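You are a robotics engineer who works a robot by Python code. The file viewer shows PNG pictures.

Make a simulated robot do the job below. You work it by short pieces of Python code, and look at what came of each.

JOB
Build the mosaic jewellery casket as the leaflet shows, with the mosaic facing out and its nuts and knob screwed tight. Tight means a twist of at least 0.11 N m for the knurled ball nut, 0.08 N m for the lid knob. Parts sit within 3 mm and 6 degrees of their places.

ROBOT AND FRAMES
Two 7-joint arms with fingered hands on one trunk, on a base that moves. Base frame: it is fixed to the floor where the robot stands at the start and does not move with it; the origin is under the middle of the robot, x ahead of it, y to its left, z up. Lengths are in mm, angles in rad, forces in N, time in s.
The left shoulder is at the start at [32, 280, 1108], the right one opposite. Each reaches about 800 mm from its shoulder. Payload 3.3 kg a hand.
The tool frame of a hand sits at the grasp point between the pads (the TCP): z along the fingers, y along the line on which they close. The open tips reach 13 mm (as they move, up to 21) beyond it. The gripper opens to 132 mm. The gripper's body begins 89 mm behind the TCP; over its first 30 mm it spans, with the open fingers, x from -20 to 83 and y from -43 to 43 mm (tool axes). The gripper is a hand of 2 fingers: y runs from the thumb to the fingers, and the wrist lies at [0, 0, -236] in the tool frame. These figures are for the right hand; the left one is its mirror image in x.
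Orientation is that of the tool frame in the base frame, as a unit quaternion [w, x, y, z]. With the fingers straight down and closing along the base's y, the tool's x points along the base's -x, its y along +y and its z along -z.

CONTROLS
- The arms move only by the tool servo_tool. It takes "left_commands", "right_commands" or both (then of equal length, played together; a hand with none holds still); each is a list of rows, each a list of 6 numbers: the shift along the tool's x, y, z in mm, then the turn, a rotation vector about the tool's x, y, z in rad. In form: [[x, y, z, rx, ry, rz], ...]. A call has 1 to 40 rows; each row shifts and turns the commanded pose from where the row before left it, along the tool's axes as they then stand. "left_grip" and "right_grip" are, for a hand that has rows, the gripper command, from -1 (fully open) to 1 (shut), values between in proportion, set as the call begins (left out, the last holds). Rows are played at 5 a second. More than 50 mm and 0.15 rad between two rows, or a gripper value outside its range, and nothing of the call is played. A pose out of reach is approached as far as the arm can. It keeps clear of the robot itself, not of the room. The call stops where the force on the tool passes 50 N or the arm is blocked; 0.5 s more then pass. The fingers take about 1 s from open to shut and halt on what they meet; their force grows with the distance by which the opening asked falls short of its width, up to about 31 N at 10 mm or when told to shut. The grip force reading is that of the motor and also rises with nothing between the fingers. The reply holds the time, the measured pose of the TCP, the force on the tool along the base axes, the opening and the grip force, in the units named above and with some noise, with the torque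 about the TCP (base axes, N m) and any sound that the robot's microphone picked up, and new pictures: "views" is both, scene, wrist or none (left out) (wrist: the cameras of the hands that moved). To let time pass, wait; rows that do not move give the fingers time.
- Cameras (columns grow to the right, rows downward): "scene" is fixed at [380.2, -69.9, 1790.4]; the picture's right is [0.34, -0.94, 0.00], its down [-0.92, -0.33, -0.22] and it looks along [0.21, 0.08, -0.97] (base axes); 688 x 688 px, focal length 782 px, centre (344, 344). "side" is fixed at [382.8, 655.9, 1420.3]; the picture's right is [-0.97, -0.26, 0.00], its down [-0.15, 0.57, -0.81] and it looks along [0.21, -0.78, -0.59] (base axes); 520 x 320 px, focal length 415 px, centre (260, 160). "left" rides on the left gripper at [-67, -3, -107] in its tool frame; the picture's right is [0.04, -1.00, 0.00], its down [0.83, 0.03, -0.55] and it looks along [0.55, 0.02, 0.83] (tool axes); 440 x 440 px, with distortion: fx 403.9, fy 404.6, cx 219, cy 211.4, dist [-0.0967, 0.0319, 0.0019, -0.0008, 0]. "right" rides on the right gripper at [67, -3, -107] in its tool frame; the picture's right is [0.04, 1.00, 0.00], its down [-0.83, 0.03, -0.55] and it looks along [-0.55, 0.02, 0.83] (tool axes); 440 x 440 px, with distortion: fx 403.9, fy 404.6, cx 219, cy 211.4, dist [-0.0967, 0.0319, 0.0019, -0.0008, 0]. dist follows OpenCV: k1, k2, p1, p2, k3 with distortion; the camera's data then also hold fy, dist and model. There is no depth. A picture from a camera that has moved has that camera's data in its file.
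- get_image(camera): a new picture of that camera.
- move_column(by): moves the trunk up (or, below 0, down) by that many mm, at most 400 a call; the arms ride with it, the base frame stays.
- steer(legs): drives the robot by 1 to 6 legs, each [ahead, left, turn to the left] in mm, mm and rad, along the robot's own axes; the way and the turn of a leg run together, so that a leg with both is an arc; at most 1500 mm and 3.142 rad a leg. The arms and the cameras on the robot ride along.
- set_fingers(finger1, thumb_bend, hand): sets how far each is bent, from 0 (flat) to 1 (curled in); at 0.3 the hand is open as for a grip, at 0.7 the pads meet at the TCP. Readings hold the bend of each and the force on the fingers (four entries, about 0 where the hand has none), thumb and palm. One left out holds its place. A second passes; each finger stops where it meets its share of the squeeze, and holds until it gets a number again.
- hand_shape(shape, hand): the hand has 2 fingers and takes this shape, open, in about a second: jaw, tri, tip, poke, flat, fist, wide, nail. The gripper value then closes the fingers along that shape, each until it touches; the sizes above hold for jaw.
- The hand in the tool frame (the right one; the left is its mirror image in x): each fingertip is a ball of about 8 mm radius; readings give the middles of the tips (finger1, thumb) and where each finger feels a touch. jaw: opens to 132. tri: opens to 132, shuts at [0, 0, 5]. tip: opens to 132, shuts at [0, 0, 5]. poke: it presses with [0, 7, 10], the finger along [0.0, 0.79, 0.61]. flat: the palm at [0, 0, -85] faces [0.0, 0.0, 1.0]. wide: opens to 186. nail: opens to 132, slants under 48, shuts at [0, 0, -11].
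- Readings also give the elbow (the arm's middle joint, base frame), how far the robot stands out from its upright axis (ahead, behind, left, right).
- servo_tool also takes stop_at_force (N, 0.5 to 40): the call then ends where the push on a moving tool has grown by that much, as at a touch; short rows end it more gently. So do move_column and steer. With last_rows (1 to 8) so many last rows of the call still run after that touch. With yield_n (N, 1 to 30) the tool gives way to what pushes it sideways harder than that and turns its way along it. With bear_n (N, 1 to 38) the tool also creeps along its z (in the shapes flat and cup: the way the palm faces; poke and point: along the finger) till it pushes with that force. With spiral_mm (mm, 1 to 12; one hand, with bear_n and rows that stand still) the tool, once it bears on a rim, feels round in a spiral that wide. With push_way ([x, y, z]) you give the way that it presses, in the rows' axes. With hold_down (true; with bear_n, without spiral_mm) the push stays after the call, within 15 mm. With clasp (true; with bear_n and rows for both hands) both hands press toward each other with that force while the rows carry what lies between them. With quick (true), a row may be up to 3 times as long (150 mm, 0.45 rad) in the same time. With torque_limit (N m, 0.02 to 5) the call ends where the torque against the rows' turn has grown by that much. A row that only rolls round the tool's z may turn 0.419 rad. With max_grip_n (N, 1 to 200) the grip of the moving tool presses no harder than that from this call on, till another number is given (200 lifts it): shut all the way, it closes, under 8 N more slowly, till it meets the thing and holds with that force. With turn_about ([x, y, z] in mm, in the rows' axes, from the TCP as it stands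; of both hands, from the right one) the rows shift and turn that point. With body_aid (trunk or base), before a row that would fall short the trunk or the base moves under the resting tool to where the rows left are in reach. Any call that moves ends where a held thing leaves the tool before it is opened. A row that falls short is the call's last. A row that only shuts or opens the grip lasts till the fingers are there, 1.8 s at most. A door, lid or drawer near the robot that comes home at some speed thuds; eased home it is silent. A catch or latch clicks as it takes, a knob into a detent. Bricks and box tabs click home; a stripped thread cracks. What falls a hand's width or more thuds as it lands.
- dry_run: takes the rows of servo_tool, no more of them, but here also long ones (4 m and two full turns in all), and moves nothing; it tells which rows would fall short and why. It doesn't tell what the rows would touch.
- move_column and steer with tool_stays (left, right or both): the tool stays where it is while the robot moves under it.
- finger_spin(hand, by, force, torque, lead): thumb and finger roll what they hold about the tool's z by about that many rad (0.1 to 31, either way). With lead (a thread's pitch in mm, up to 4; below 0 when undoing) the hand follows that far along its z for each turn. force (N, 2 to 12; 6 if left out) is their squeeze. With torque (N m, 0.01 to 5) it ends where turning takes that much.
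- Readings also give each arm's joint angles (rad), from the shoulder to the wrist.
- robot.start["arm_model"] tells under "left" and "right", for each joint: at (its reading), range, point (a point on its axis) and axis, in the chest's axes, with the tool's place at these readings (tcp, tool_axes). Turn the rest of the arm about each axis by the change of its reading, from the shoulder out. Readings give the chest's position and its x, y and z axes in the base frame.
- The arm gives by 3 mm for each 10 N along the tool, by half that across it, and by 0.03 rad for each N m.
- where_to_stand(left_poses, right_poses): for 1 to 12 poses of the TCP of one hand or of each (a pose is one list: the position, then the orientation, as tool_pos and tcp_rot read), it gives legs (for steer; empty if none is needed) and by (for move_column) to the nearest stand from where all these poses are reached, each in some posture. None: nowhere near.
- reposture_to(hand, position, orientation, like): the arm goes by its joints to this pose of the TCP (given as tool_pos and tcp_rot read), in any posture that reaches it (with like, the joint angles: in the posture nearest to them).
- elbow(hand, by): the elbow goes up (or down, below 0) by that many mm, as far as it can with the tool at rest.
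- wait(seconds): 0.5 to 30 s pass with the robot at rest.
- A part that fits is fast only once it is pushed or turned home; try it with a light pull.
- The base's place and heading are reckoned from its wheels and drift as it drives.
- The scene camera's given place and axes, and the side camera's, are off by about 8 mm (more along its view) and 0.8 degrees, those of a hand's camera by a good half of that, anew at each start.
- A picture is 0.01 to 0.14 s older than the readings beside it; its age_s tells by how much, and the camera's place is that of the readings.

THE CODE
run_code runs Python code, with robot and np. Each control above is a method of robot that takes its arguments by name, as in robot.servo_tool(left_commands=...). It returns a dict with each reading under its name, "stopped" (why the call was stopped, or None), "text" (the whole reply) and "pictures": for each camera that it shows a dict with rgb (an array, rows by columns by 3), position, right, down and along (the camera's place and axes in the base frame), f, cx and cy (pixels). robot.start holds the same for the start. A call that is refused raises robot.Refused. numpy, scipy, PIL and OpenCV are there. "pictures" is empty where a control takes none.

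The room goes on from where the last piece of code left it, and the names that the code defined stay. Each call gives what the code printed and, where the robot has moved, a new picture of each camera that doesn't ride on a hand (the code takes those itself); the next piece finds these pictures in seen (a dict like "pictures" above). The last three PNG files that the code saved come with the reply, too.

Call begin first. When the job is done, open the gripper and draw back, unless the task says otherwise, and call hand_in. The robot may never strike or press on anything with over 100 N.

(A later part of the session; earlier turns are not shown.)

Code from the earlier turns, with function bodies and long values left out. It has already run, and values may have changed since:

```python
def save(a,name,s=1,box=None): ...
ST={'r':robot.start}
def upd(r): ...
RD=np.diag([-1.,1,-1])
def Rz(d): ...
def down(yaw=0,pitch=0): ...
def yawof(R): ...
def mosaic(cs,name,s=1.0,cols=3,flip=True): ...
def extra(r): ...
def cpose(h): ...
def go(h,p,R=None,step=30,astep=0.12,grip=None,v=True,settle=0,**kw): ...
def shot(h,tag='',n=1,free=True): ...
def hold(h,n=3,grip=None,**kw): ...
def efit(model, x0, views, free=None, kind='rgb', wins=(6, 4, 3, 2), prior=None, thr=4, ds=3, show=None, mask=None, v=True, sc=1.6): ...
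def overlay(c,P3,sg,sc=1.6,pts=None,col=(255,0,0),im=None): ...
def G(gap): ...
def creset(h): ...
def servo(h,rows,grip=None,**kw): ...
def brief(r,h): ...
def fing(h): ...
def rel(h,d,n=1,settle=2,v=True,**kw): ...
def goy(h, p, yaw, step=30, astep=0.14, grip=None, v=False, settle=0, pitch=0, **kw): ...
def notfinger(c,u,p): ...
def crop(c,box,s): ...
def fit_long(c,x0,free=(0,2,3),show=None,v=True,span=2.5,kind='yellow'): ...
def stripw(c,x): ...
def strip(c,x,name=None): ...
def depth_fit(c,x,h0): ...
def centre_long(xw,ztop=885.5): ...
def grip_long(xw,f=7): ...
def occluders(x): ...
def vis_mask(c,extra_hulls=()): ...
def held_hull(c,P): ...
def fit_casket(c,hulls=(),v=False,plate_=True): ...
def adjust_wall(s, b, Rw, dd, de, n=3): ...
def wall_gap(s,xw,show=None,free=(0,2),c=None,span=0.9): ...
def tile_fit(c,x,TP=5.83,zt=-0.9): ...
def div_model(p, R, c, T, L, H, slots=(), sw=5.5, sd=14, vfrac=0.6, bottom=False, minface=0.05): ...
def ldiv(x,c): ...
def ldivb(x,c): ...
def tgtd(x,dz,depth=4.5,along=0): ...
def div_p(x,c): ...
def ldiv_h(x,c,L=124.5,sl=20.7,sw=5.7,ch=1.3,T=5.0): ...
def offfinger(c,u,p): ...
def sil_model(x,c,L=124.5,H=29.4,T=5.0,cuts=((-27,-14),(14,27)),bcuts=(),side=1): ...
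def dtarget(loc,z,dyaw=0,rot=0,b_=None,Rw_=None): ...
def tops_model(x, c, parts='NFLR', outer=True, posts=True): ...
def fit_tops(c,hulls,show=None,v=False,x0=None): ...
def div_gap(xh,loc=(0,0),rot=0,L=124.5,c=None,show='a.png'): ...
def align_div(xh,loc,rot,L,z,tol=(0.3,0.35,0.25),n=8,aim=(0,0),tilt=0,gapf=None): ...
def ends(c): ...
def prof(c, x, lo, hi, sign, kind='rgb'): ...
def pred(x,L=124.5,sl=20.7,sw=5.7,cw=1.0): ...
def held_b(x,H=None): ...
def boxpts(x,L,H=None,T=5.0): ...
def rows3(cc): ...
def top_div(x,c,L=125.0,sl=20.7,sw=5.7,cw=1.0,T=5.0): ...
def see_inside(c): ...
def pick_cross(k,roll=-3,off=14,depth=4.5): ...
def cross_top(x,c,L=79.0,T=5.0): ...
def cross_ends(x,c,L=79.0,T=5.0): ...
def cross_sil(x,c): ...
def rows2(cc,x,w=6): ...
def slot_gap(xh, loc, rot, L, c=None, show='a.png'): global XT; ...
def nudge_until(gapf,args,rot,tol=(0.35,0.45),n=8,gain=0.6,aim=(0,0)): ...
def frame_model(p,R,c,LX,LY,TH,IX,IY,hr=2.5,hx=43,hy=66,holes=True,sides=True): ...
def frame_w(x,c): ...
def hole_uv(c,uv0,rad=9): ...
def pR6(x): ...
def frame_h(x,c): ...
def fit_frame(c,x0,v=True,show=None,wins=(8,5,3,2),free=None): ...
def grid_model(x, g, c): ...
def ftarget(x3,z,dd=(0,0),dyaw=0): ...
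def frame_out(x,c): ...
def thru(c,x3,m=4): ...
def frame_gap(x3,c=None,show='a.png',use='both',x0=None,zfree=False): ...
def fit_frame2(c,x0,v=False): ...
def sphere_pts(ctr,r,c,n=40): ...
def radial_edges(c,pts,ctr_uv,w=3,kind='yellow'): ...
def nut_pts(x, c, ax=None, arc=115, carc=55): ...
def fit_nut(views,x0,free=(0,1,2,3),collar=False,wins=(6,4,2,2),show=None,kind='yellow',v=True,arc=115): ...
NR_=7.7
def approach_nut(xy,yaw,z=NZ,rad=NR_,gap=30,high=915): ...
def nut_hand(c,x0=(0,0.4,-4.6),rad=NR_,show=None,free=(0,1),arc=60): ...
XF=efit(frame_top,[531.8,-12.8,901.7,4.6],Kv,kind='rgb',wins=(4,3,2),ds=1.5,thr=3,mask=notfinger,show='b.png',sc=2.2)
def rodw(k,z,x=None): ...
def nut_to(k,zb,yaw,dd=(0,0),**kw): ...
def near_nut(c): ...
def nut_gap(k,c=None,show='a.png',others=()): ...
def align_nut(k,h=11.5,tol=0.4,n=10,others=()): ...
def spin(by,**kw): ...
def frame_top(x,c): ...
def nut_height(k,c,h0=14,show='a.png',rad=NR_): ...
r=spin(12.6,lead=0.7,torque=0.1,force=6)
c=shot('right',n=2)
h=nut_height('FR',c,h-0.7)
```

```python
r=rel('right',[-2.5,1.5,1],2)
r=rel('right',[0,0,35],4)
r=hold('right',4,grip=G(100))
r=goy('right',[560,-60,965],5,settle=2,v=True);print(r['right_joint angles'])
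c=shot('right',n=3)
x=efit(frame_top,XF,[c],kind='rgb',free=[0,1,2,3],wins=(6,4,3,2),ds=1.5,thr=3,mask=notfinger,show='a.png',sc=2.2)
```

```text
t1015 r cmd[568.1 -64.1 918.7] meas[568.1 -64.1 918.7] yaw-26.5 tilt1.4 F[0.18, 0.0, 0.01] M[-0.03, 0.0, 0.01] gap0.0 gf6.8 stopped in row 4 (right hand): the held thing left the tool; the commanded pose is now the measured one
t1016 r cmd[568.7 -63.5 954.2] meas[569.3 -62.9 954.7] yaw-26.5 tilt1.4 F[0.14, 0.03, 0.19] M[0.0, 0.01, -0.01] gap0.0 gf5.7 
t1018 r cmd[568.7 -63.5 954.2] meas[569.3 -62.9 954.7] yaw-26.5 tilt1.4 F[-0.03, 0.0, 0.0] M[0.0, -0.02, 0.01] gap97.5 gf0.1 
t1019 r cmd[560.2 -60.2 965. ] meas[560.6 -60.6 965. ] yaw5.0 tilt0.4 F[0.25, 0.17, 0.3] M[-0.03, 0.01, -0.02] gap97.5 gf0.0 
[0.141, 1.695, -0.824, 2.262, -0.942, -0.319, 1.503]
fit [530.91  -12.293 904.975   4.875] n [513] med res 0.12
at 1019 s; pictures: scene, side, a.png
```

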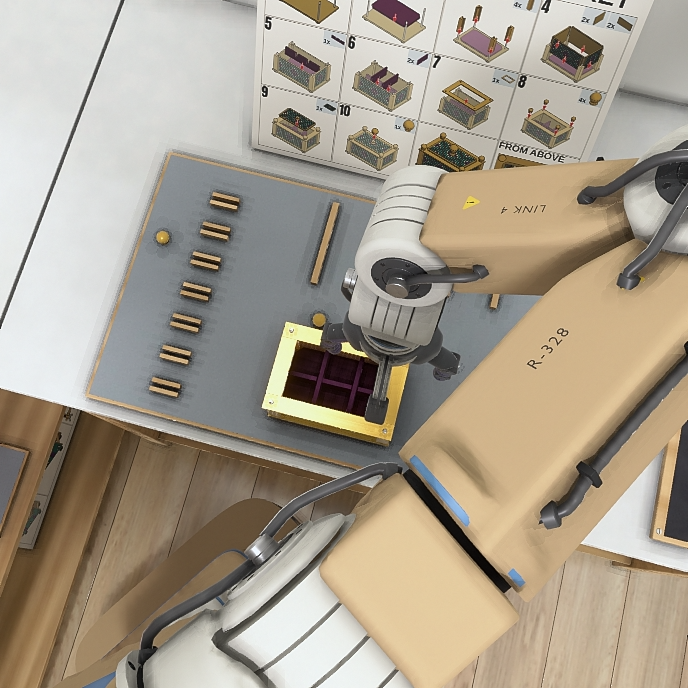

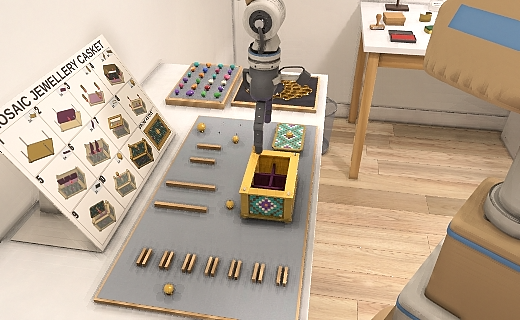

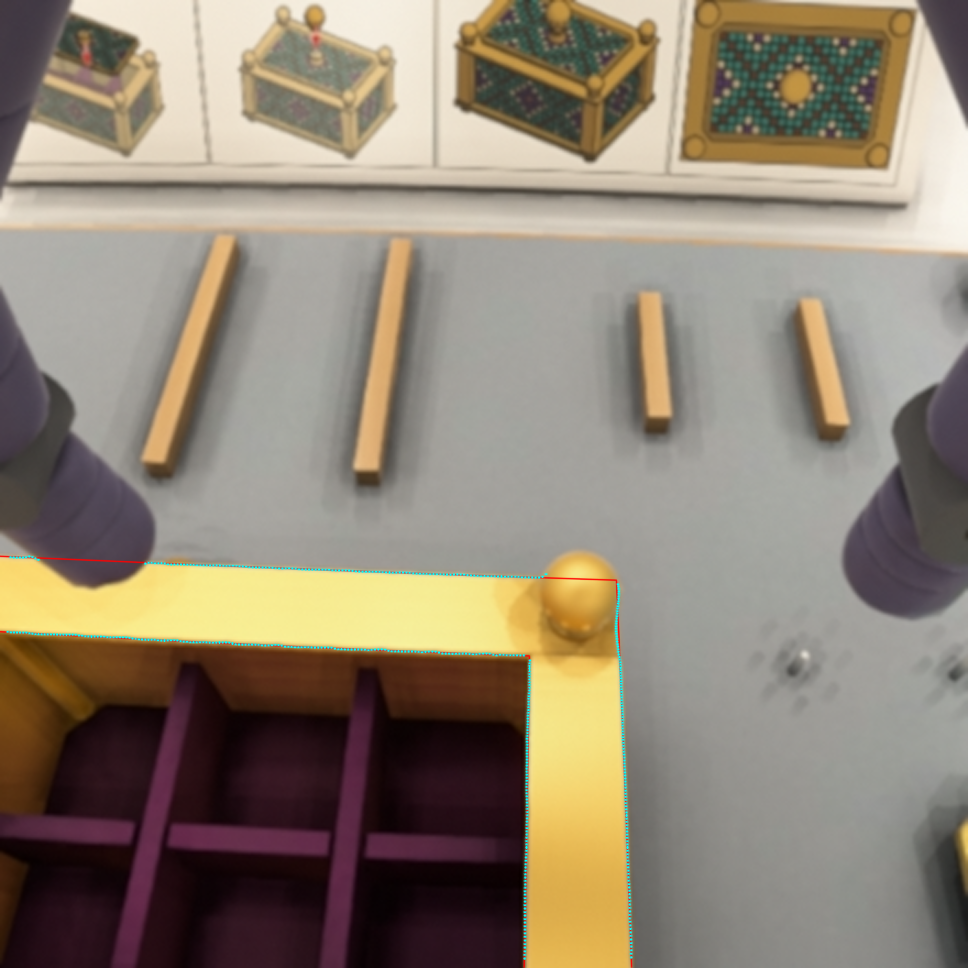

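```python
def torque(n=6):
    M=[];F=[]
    for i in range(n):
        r=servo('right',[[0]*6]);M.append(r['right_moment']);F.append(r.get('right_mean force',r['right_force']))
    return np.mean(M,0),np.mean(F,0)
def centre_on(P,yaw,rad=NR_,gap=28,zoff=4.8,kind='rgb',tolx=0.35,n=10,show='a.png',arc=100):
    # open tips down to the equator of a ball whose centre height is known
    P=np.array(P,float);p0,_=cpose('right')
    if np.linalg.norm(p0[:2]-P[:2])>4 or abs((yawof(cpose('right')[1])-yaw+180)%360-180)>3:
        goy('right',[P[0],P[1],max(p0[2],P[2]+zoff+22)],yaw,grip=G(gap))
    r=go('right',P+[0,0,zoff],down(yaw),step=4,settle=2,stop_at_force=3,grip=G(gap),v=False)
    x=np.r_[P,rad,5.8,10]
    for i in range(n+1):
        c=shot('right',n=2);x=fit_nut([c],x,free=(0,1),wins=(6,4,2,2),v=False,kind=kind,arc=arc,show=show)
        t=RD@c['Rt'].T@(x[:3]-c['tcp']);print('ball in tool',t,'world',x[:2])
        err=t-[0,0.35,-zoff]
        if (abs(err[0])<tolx and abs(err[1])<0.5 and abs(err[2])<0.6) or i==n:break
        rel('right',c['Rt']@RD@err*0.7+[0,0,0.25*(-1)**i],1,v=False,stop_at_force=3)
    return x,c
def twist(step,nmax,target,M0,n=3):
    ang=0;log=[]
    for i in range(nmax):
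        k=max(1,int(np.ceil(abs(step)/0.05)))
        r=servo('right',[[0,0,0,0,0,step/k]]*k+[[0]*6]);ang+=step
        M,F=torque(n);tq=M[2]-M0[2];r=ST['r'];log.append((ang,tq))
        print('  %.2f rad  torque %.3f  F %s gap %.1f gf %.1f'%(ang,tq,np.round(F,1),r['right_finger_gap'],r['right_grasp_force']))
        if tq>target or np.linalg.norm(F)>7 or r['stopped']:break
    return log
x,c=centre_on(rodw('FR',XF[2]+11),120)
M0,F0=torque(8);print(M0,F0)
r=hold('right',7,grip=1,max_grip_n=14);fing('right');print(torque(4))
c1=shot('right',n=2);save(np.hstack([crop(cc,(165,195,285,315),5) for cc in(c,c1)]),'b.png')
```

```text
ball in tool [-0.09   0.691 -5.255] world [579.731 -75.12 ]
[-0.009  0.001 -0.012] [ 0.028  0.067 -0.025]
t1031 r cmd[580.4 -74.8 917.6] meas[580.2 -74.6 918. ] yaw119.8 tilt0.2 F[0.18, 0.26, 0.08] M[0.01, 0.04, -0.02] gap10.1 gf14.1 
   tips [[0.4, 12.7, 5.1], [0.4, -13.4, 5.2]] touch [[-0.8, 8.0, 5.4], [-0.5, -7.8, 5.5]] ff [12.9, 0.0, 0.0, 0.1, 13.7, 0.0]
(array([ 0.01 , -0.01 , -0.002]), array([ 1.008,  0.348, -0.09 ]))
at 1032 s; pictures: scene, side, a.png, b.png
```

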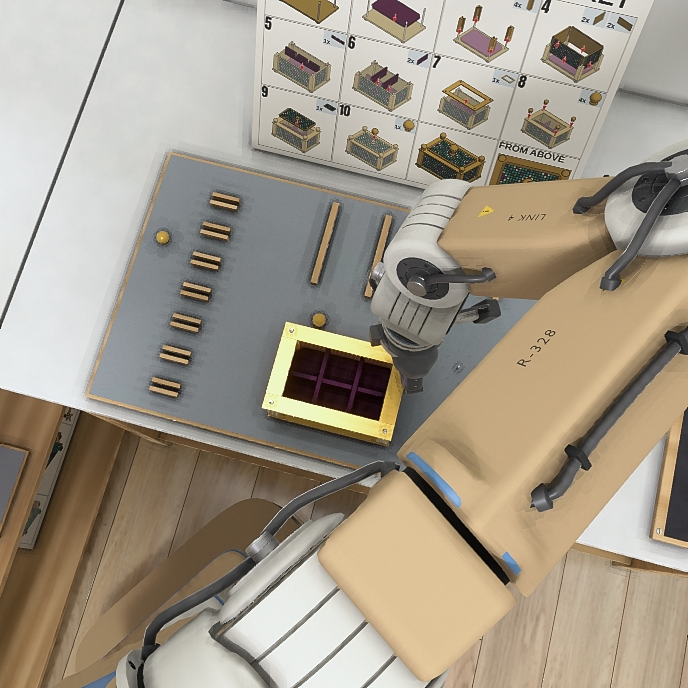

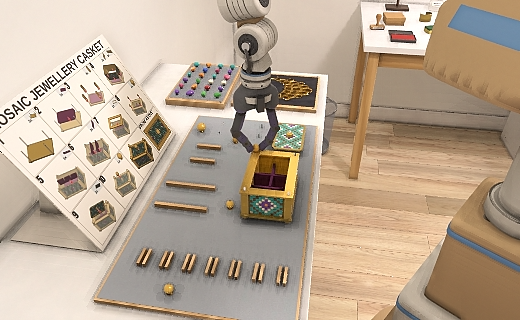

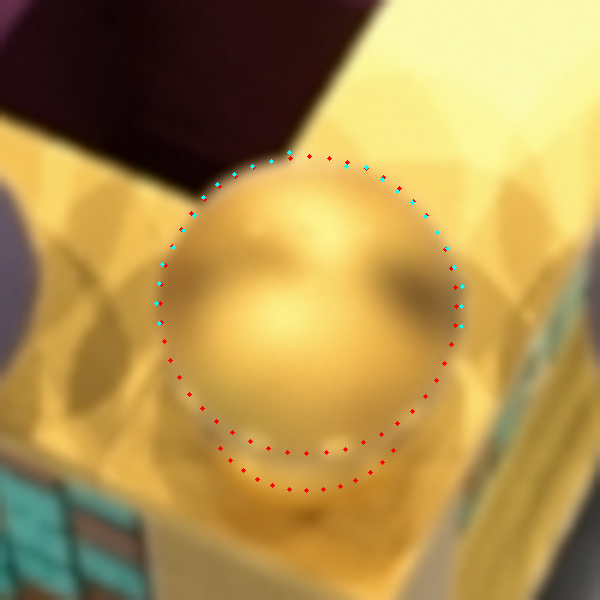

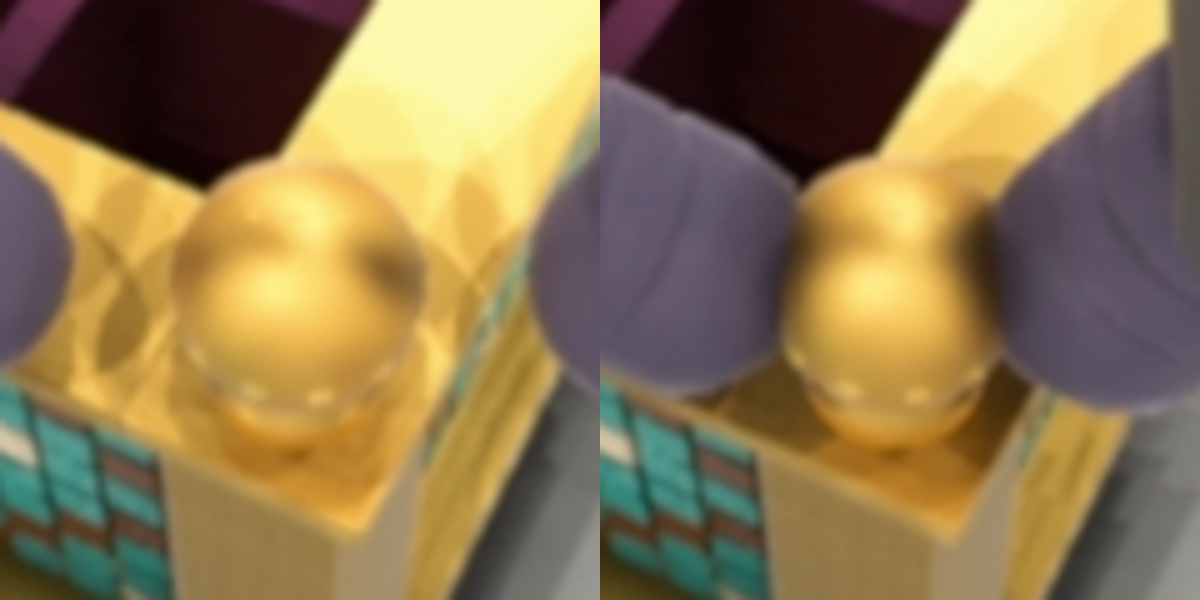

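```python
M0=np.zeros(3)
log=twist(0.1,8,0.14,M0)
c2=shot('right',n=2);save(np.hstack([crop(cc,(165,195,285,315),5) for cc in(c1,c2)]),'b.png');fing('right')
```

```text
0.10 rad  torque 0.077  F [1.1 3.  0.7] gap 10.0 gf 14.0
  0.20 rad  torque 0.090  F [1.2 3.2 1.3] gap 10.0 gf 14.1
  0.30 rad  torque 0.083  F [0.7 3.2 0.9] gap 10.0 gf 14.1
  0.40 rad  torque 0.083  F [2.3 1.3 1.9] gap 10.0 gf 13.6
  0.50 rad  torque 0.113  F [2.1 2.7 1.2] gap 10.6 gf 13.6
  0.60 rad  torque 0.090  F [4.  1.6 1.6] gap 11.1 gf 13.6
  0.70 rad  torque 0.127  F [3.4 3.3 1.3] gap 11.1 gf 13.9
  0.80 rad  torque 0.130  F [4.6 1.6 1.2] gap 11.1 gf 14.3
   tips [[0.4, 12.7, 5.1], [0.4, -12.6, 4.0]] touch [[0.4, 7.5, 5.2], [0.9, -7.7, 3.2]] ff [12.2, 0.0, 0.1, 0.1, 16.6, 0.0]
at 1045 s; pictures: scene, side, b.png
```

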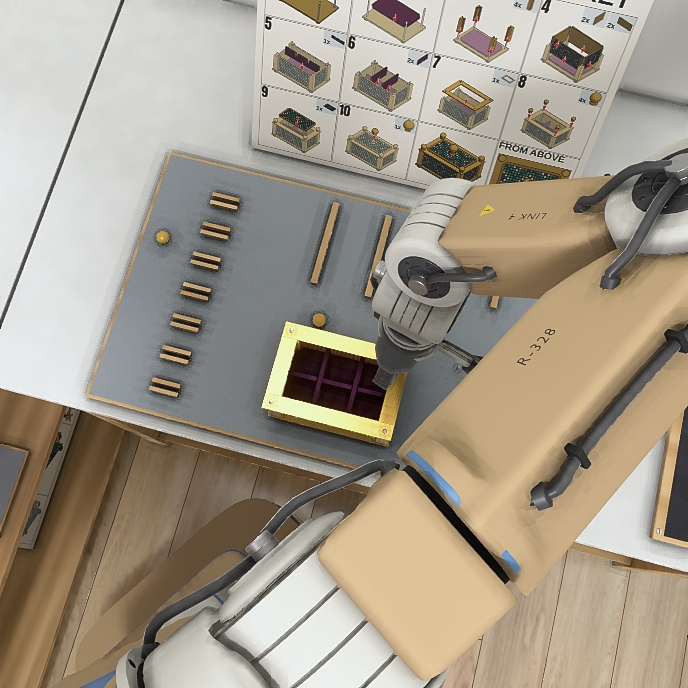

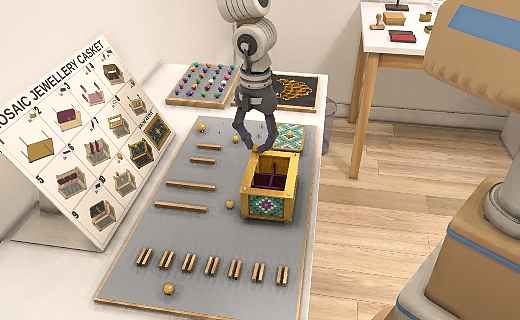

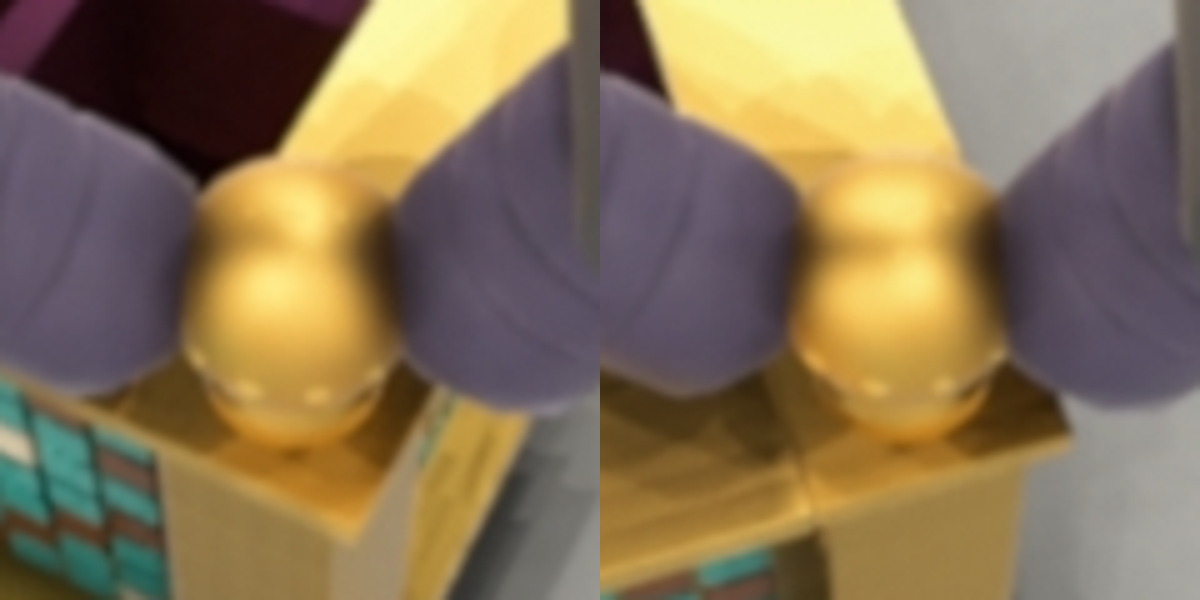

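```python
def twist(step,nmax,target,n=4,pics=None,box=(165,195,285,315),gain=0.18):
    ang=0;log=[];M,F=torque(2)
    for i in range(nmax):
        k=max(1,int(np.ceil(abs(step)/0.05)));R=cpose('right')[1];dd=R.T@np.clip(F*[gain,gain,gain*0.8],-0.9,0.9)/k
        r=servo('right',[[*dd,0,0,step/k]]*k+[[0]*6]);ang+=step;st=r['stopped']
        M,F=torque(n);tq=M[2];r=ST['r']
        if tq>target-0.01:
            M2,F=torque(n);tq=(tq+M2[2])/2
        log.append((ang,tq))
        print('  %.2f rad  torque %.3f  F %s gap %.1f gf %.1f'%(ang,tq,np.round(F,1),r['right_finger_gap'],r['right_grasp_force']))
        if pics is not None: pics.append(crop(shot('right'),box,3))
        if tq>target or np.linalg.norm(F)>7.5 or st:break
    return log
pics=[crop(c2,(165,195,285,315),3)]
log=twist(0.1,5,0.155,pics=pics)
mosaic(pics,'b.png',1,min(6,len(pics)))
```

```text
0.10 rad  torque 0.088  F [ 2.7 -0.3  2.1] gap 11.2 gf 14.1
  0.20 rad  torque 0.062  F [ 2.4  2.6 -0.2] gap 11.1 gf 14.2
  0.30 rad  torque 0.092  F [2.8 2.3 0.3] gap 11.2 gf 14.0
  0.40 rad  torque 0.120  F [2.5 2.5 0.2] gap 11.2 gf 13.5
  0.50 rad  torque 0.037  F [ 4.5  3.2 -0.1] gap 11.0 gf 14.0
at 1056 s; pictures: scene, side
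```

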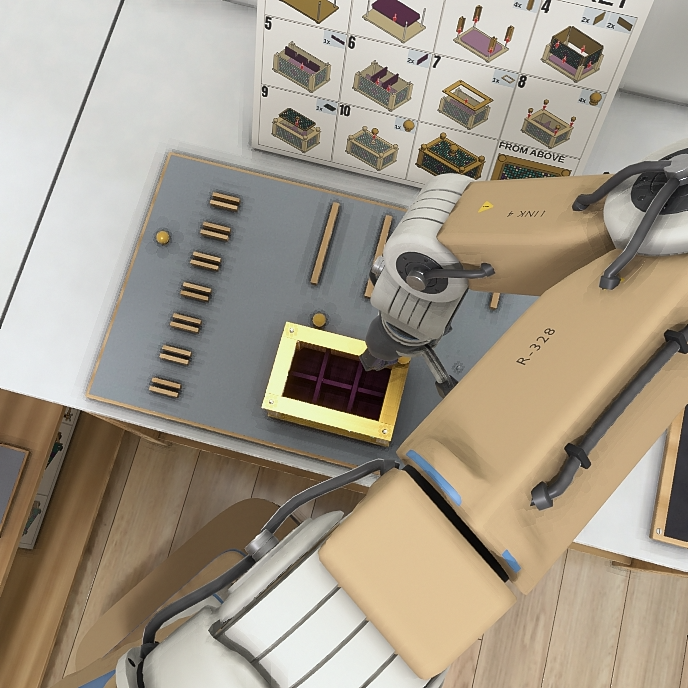

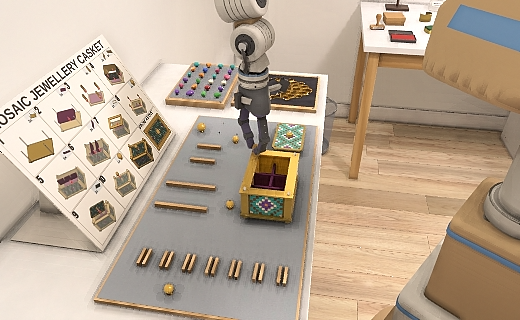

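```python
print(len(pics),pics[0].shape)
save(np.vstack([np.hstack(pics[:3]),np.hstack(pics[3:6])]),'c.png',1.5)
fing('right');print(ST['r']['right_finger_gap'])
```

```text
6 (360, 360, 3)
   tips [[-0.4, 11.4, 4.8], [0.1, -12.3, 4.5]] touch [[2.8, 8.9, 5.0], [2.4, -7.3, 4.9]] ff [10.1, 0.0, 0.1, 0.0, 12.7, 0.0]
11.0
at 1056 s; pictures: c.png
```

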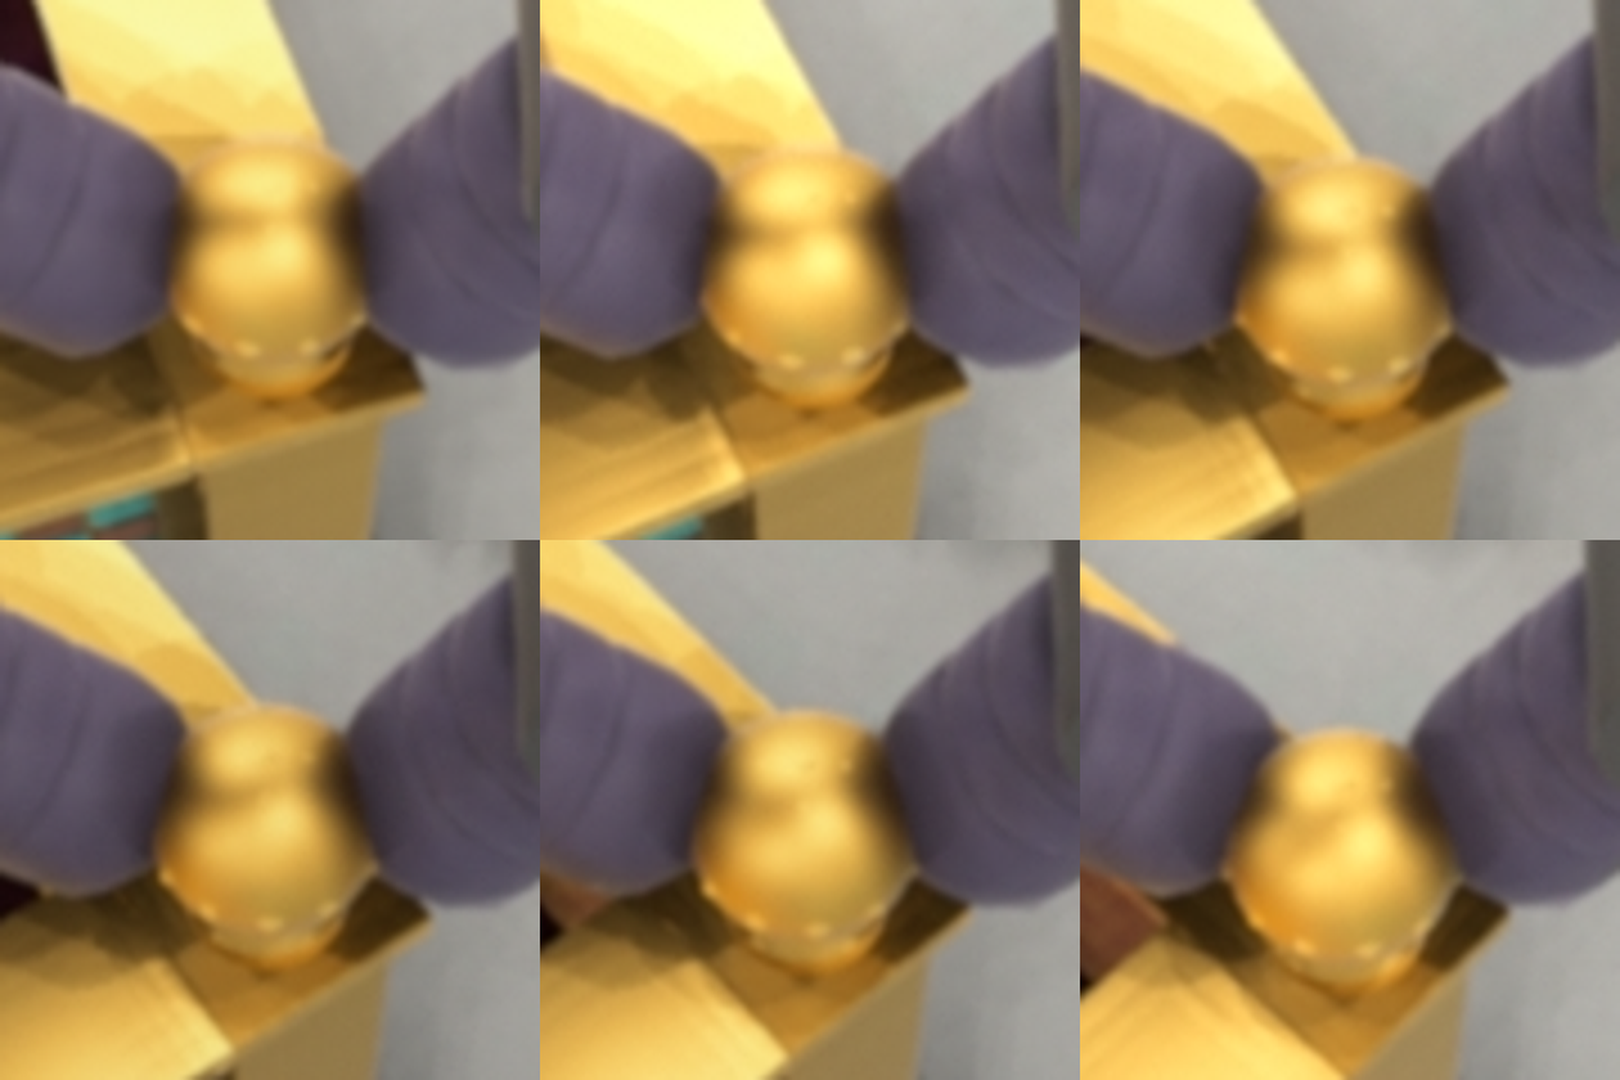

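```python
def touches(n=8):
    T=[];F=[]
    for i in range(n):
        r=servo('right',[[0]*6]);t=r.get('right_touch');F.append(r['right_force'])
        if t and t[0] is not None and t[1] is not None:T.append(np.mean(t,0))
    return (np.mean(T,0) if T else None),cpose('right')[1].T@np.mean(F,0)
r=hold('right',5,grip=G(26));creset('right')
x,c=centre_on(np.r_[580.0,-75.0,XF[2]+11],95,tolx=0.3)
r=hold('right',7,grip=1,max_grip_n=4)
print(touches(12))
```

```text
t1058 r cmd[583.1 -73.2 918.1] meas[584.8 -71.9 917.5] yaw45.6 tilt0.3 F[0.8, 0.6, -0.19] M[-0.03, -0.01, -0.02] gap27.3 gf0.1 
ball in tool [ 2.414 -0.443 -4.022] world [579.782 -74.7  ]
ball in tool [ 0.544  0.838 -5.159] world [579.683 -74.85 ]
ball in tool [ 0.52   0.698 -4.944] world [579.706 -74.874]
ball in tool [-0.322 -0.149 -4.401] world [580.191 -74.358]
ball in tool [-0.556  0.357 -4.662] world [580.182 -74.571]
ball in tool [ 0.512  0.104 -5.075] world [579.69  -74.646]
ball in tool [-0.012 -0.351 -5.585] world [579.884 -73.907]
ball in tool [ 0.001  0.782 -5.005] world [579.658 -74.904]
t1070 r cmd[580.6 -74.4 917.3] meas[580.3 -75.  917.9] yaw94.8 tilt0.2 F[0.24, 0.15, 0.1] M[0.0, -0.02, 0.05] gap13.3 gf3.9 
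(array([ 0.562, -0.138,  4.921]), array([-0.065, -0.123,  0.025]))
at 1073 s; pictures: scene, side, a.png
```

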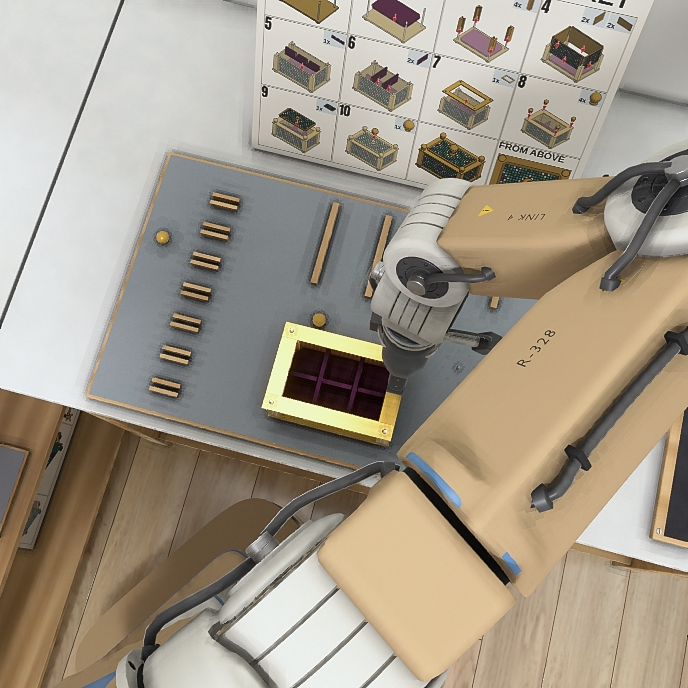

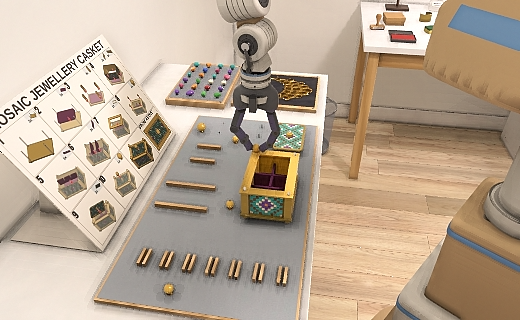

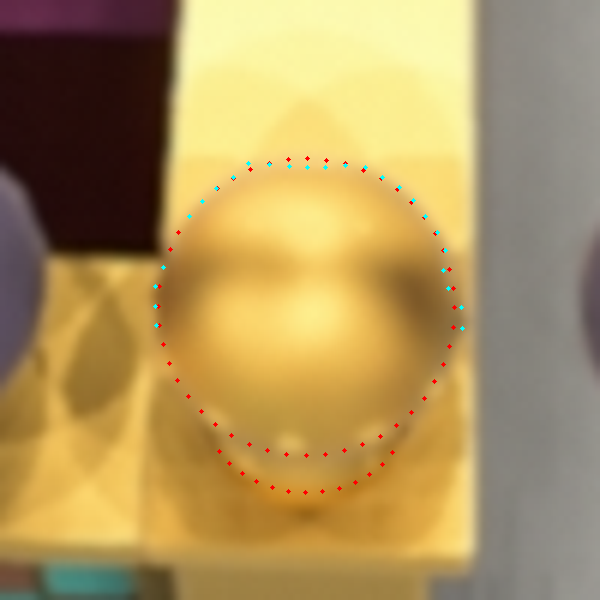

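```python
def touch_centre(gap=24,n=8,tolx=0.17,tolz=0.35,toly=0.9,z0=4.75,first=None,ns=10):
    for i in range(n+1):
        if first is None or i>0:
            servo('right',[[0]*6]*6,grip=1,max_grip_n=4);T,F=touches(ns)
        else: T,F=first
        print('  touch',T,'F',F)
        if T is None:return False
        ey=T[1]+F[1]*0.25
        if abs(T[0])<tolx and abs(T[2]-z0)<tolz and abs(ey)<toly:return True
        if i==n:return False
        servo('right',[[0]*6]*2,grip=G(gap))
        d=np.array([2*T[0],ey,2*(T[2]-z0)])*0.7
        if np.linalg.norm(d)<0.5:d[2]+=0.4*(-1)**i
        servo('right',[[*d,0,0,0],[0]*6,[0]*6])
ok=touch_centre(first=(np.array([0.562,-0.138,4.92]),np.zeros(3)));print(ok)
c1=shot('right',n=2);save(crop(c1,(165,195,285,315),5),'b.png');print(cpose('right')[0],c1['tcp'])
```

```text
touch [ 0.562 -0.138  4.92 ] F [0. 0. 0.]
  touch [0.63  0.02  4.755] F [-0.293  0.025 -0.111]
  touch [-0.44 -0.04  4.84] F [ 0.036 -0.067 -0.27 ]
  touch [-0.625  0.925  4.63 ] F [0.175 0.306 0.071]
  touch [1.01 0.1  4.97] F [-0.861 -0.615 -0.142]
  touch [ 0.52  -0.04   5.445] F [-0.587 -1.244  0.068]
  touch [-0.24  -0.105  4.76 ] F [-0.129 -1.566  0.049]
  touch [-0.07   0.9    4.905] F [-0.191  0.245 -0.11 ]
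  touch [-0.51   1.55   5.495] F [ 0.615 -1.182 -1.319]
False
[580.563 -76.009 915.834] [580.943 -76.207 916.334]
at 1129 s; pictures: scene, side, b.png
```

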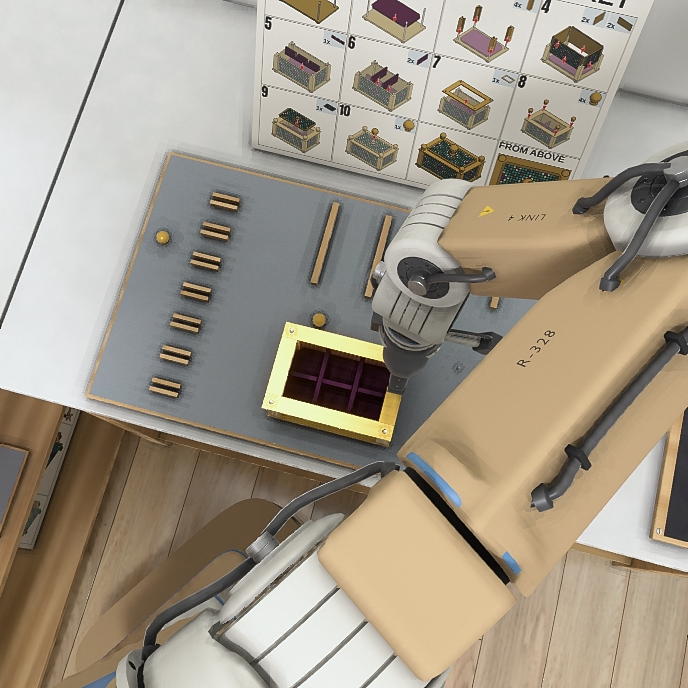

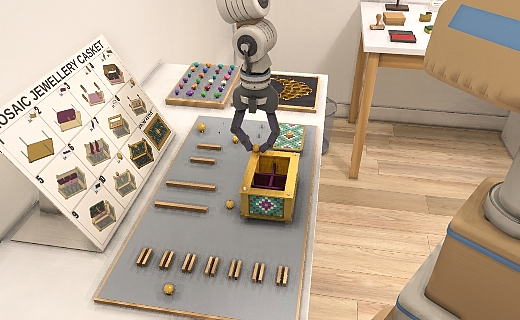

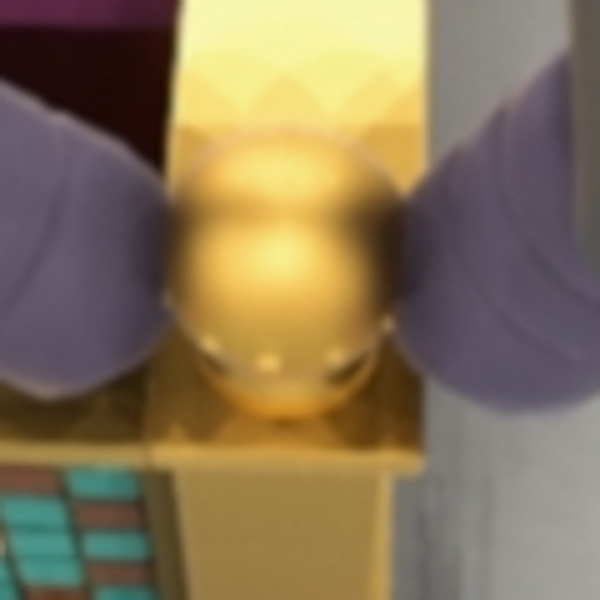

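```python
def touch_centre(zt,gap=24,n=8,tolx=0.3,toly=0.8,ns=8):
    for i in range(n+1):
        servo('right',[[0]*6]*6,grip=1,max_grip_n=4);T,F=touches(ns);z=shot('right',free=False)['tcp'][2]
        print('  touch',T,'F',F,'z %.1f'%z)
        if T is None:return False
        ey=T[1]+F[1]*0.25
        if abs(T[0])<tolx and abs(z-zt)<0.8 and abs(ey)<toly:return True
        if i==n:return False
        servo('right',[[0]*6]*2,grip=G(gap))
        d=np.array([2*T[0],ey,(z-zt)])*0.55
        if np.linalg.norm(d)<0.5:d[2]+=0.4*(-1)**i
        servo('right',[[*d,0,0,0],[0]*6,[0]*6])
def twist(step,nmax,target,n=4,pics=None,box=(165,195,285,315),xmax=1.3):
    ang=0;log=[]
    for i in range(nmax):
        k=max(1,int(np.ceil(abs(step)/0.04)))
        r=servo('right',[[0,0,0,0,0,step/k]]*k+[[0]*6]);ang+=step;st=r['stopped'];Ms=[];Fs=[];Ts=[]
        for j in range(3*n):
            r=servo('right',[[0]*6]);Ms.append(r['right_moment'][2]);Fs.append(r['right_force']);t=r.get('right_touch')
            if t and None not in t:Ts.append(np.mean(t,0))
            if j==n-1 and np.mean(Ms)<target-0.025:break
        tq=np.mean(Ms);F=cpose('right')[1].T@np.mean(Fs,0);T=np.mean(Ts,0) if Ts else np.full(3,9.)
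        log.append((ang,tq))
        print('  %.2f rad  torque %.3f (n=%d) F tool %s touch %s gap %.1f gf %.1f'%(ang,tq,len(Ms),np.round(F,1),np.round(T,1),r['right_finger_gap'],r['right_grasp_force']),extra(r).get('sound',''))
        if pics is not None: pics.append(crop(shot('right'),box,3))
        if tq>target or np.linalg.norm(F)>8 or st or abs(T[0])>xmax:break
    return log
def showpics(pics,name='c.png',cols=4):
    p=list(pics)
    while len(p)%cols:p.append(np.zeros_like(p[0]))
    save(np.vstack([np.hstack(p[i:i+cols]) for i in range(0,len(p),cols)]),name,1.3)
servo('right',[[0]*6]*2,grip=G(24));servo('right',[[-0.7,1.0,-1.2,0,0,0],[0]*6,[0]*6])
ok=touch_centre(917.5);print(ok)
if ok:
    r=hold('right',5,grip=1,max_grip_n=200);print(touches(4),torque(4))
    pics=[crop(shot('right'),(165,195,285,315),3)]
    log=twist(0.06,7,0.15,pics=pics);showpics(pics)
```

```text
touch [-0.325 -1.     5.031] F [0.149 0.464 0.001] z 916.7
  touch [0.512 0.156 5.138] F [-0.45  -0.013 -0.039] z 916.8
  touch [ 0.419 -0.813  4.881] F [-0.515 -0.445  0.198] z 917.7
  touch [0.1   0.056 5.094] F [ 0.495 -1.388 -0.662] z 918.0
True
t1155 r cmd[580.5 -75.8 917.8] meas[579.6 -76.6 918.3] yaw94.9 tilt0.1 F[0.94, -0.16, -0.21] M[-0.04, -0.02, 0.06] gap12.3 gf30.7 
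(array([-0.713, -0.137,  4.162]), array([ 0.913, -2.206,  0.202])) (array([-0.007,  0.01 ,  0.062]), array([ 2.09, -0.66, -0.38]))
  0.06 rad  torque 0.105 (n=4) F tool [ 1.3 -3.1 -0.1] touch [ 0.1 -0.   3.8] gap 12.3 gf 30.8 
  0.12 rad  torque 0.068 (n=4) F tool [ 0.1 -2.7  0.3] touch [-0.5 -0.2  3.9] gap 12.3 gf 30.9 
  0.18 rad  torque 0.065 (n=4) F tool [-0.4 -2.5 -0.1] touch [-0.3 -0.1  4.2] gap 12.3 gf 30.3 
  0.24 rad  torque 0.098 (n=4) F tool [ 0.3 -0.5 -1.3] touch [ 0.2 -0.   4. ] gap 12.5 gf 31.0 
  0.30 rad  torque 0.122 (n=4) F tool [-1.  -1.5 -1.4] touch [-0.   0.1  3.7] gap 12.5 gf 30.7 
  0.36 rad  torque 0.123 (n=12) F tool [1.  0.8 0. ] touch [-0.1  0.3  4. ] gap 12.5 gf 31.2 
  0.42 rad  torque 0.119 (n=12) F tool [-1.1 -1.8 -0.1] touch [ 0.  -0.   3.9] gap 12.5 gf 31.0
at 1177 s; pictures: scene, side, c.png
```

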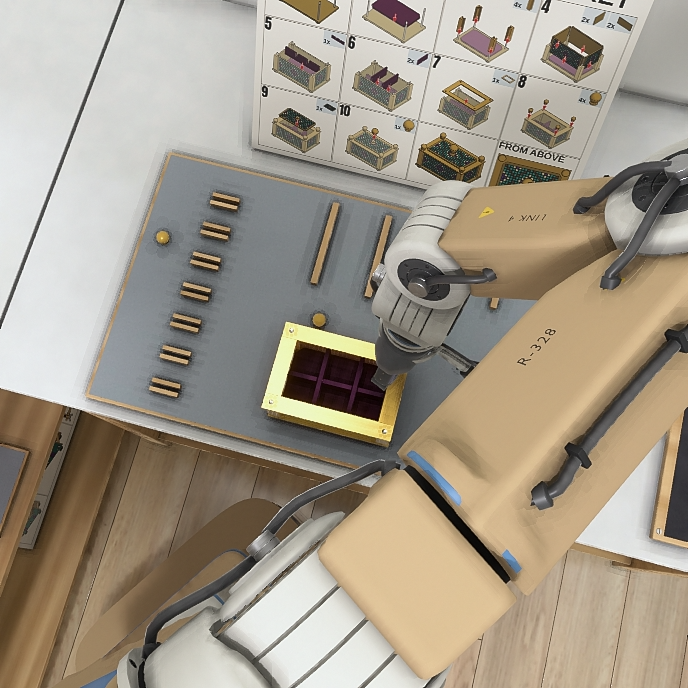

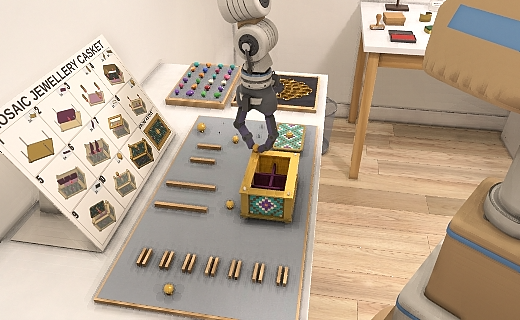

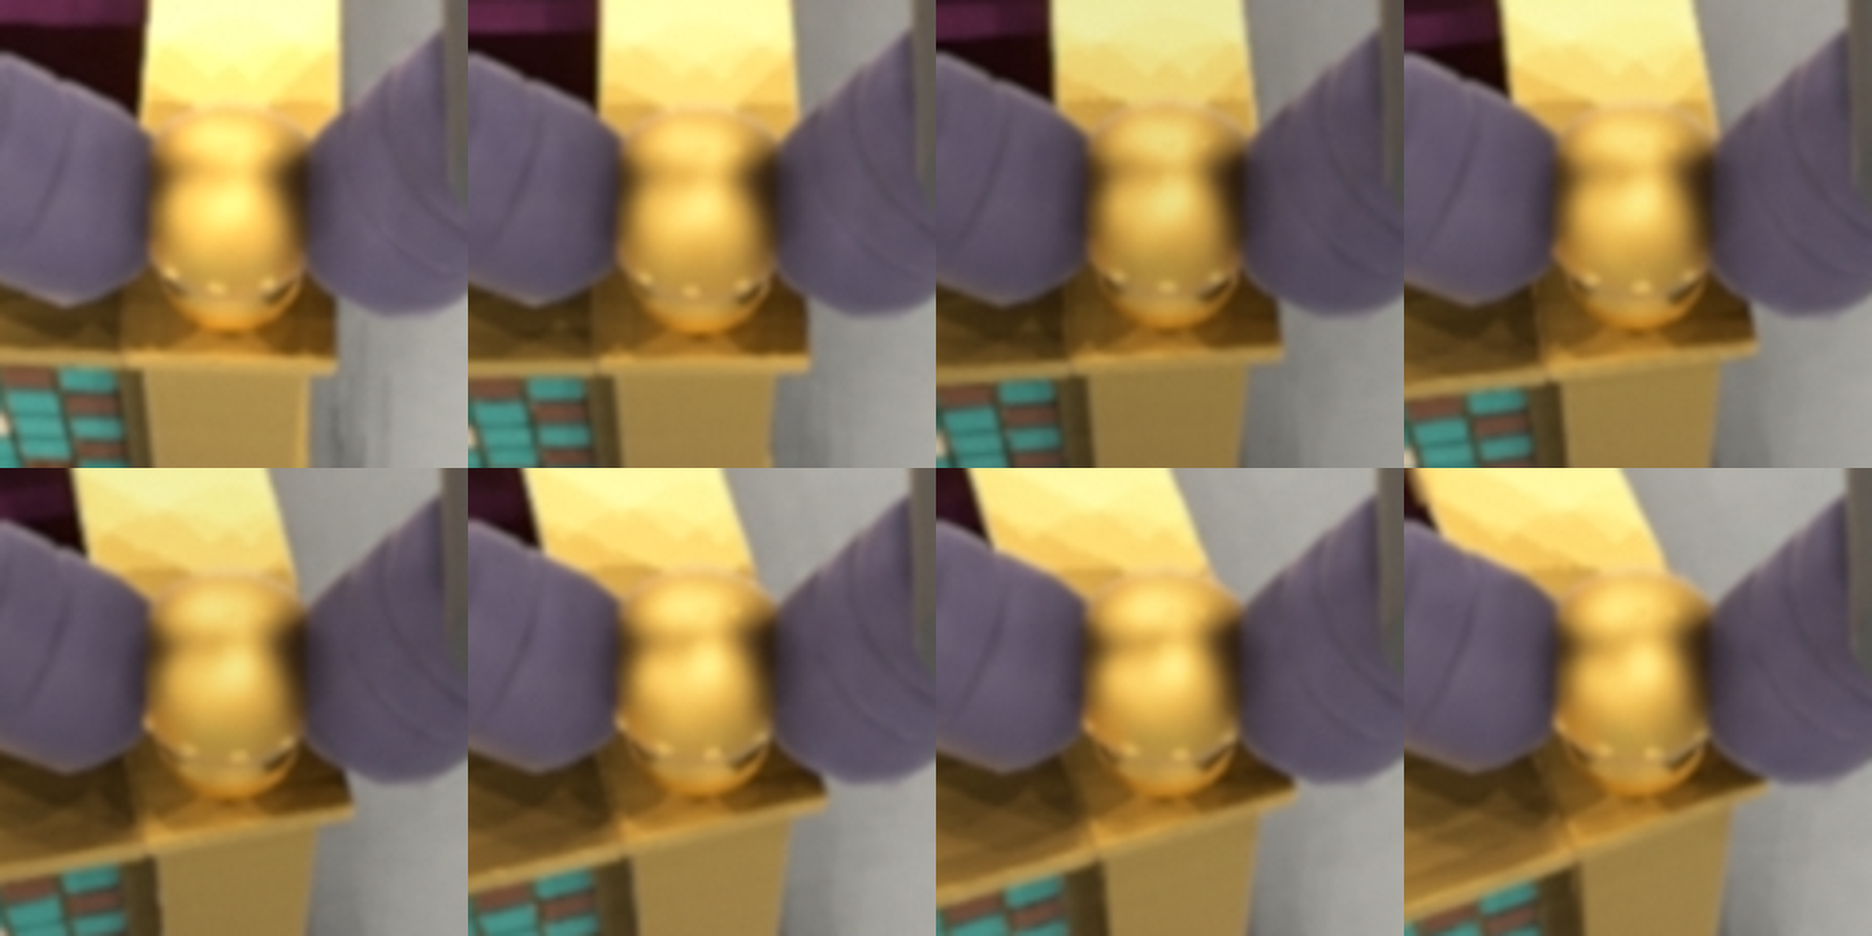

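```python
pics=[pics[-1]]
log=twist(0.07,7,0.15,pics=pics);showpics(pics)
```

```text
0.07 rad  torque 0.127 (n=12) F tool [1.  1.7 2.7] touch [0.  0.5 4. ] gap 12.4 gf 30.7 
  0.14 rad  torque 0.125 (n=12) F tool [ 0.5 -1.4  1.2] touch [-0.1  0.1  4. ] gap 12.3 gf 30.7 
  0.21 rad  torque 0.133 (n=12) F tool [ 3.3 -0.6  0. ] touch [-0.2 -0.1  3.9] gap 12.4 gf 30.5 
  0.28 rad  torque 0.147 (n=12) F tool [ 3.1  1.1 -0. ] touch [0.  0.2 3.9] gap 12.4 gf 31.3 
  0.35 rad  torque 0.154 (n=12) F tool [ 3.2  1.  -0.1] touch [0.  0.1 3.9] gap 12.4 gf 30.9
at 1199 s; pictures: scene, side, c.png
```

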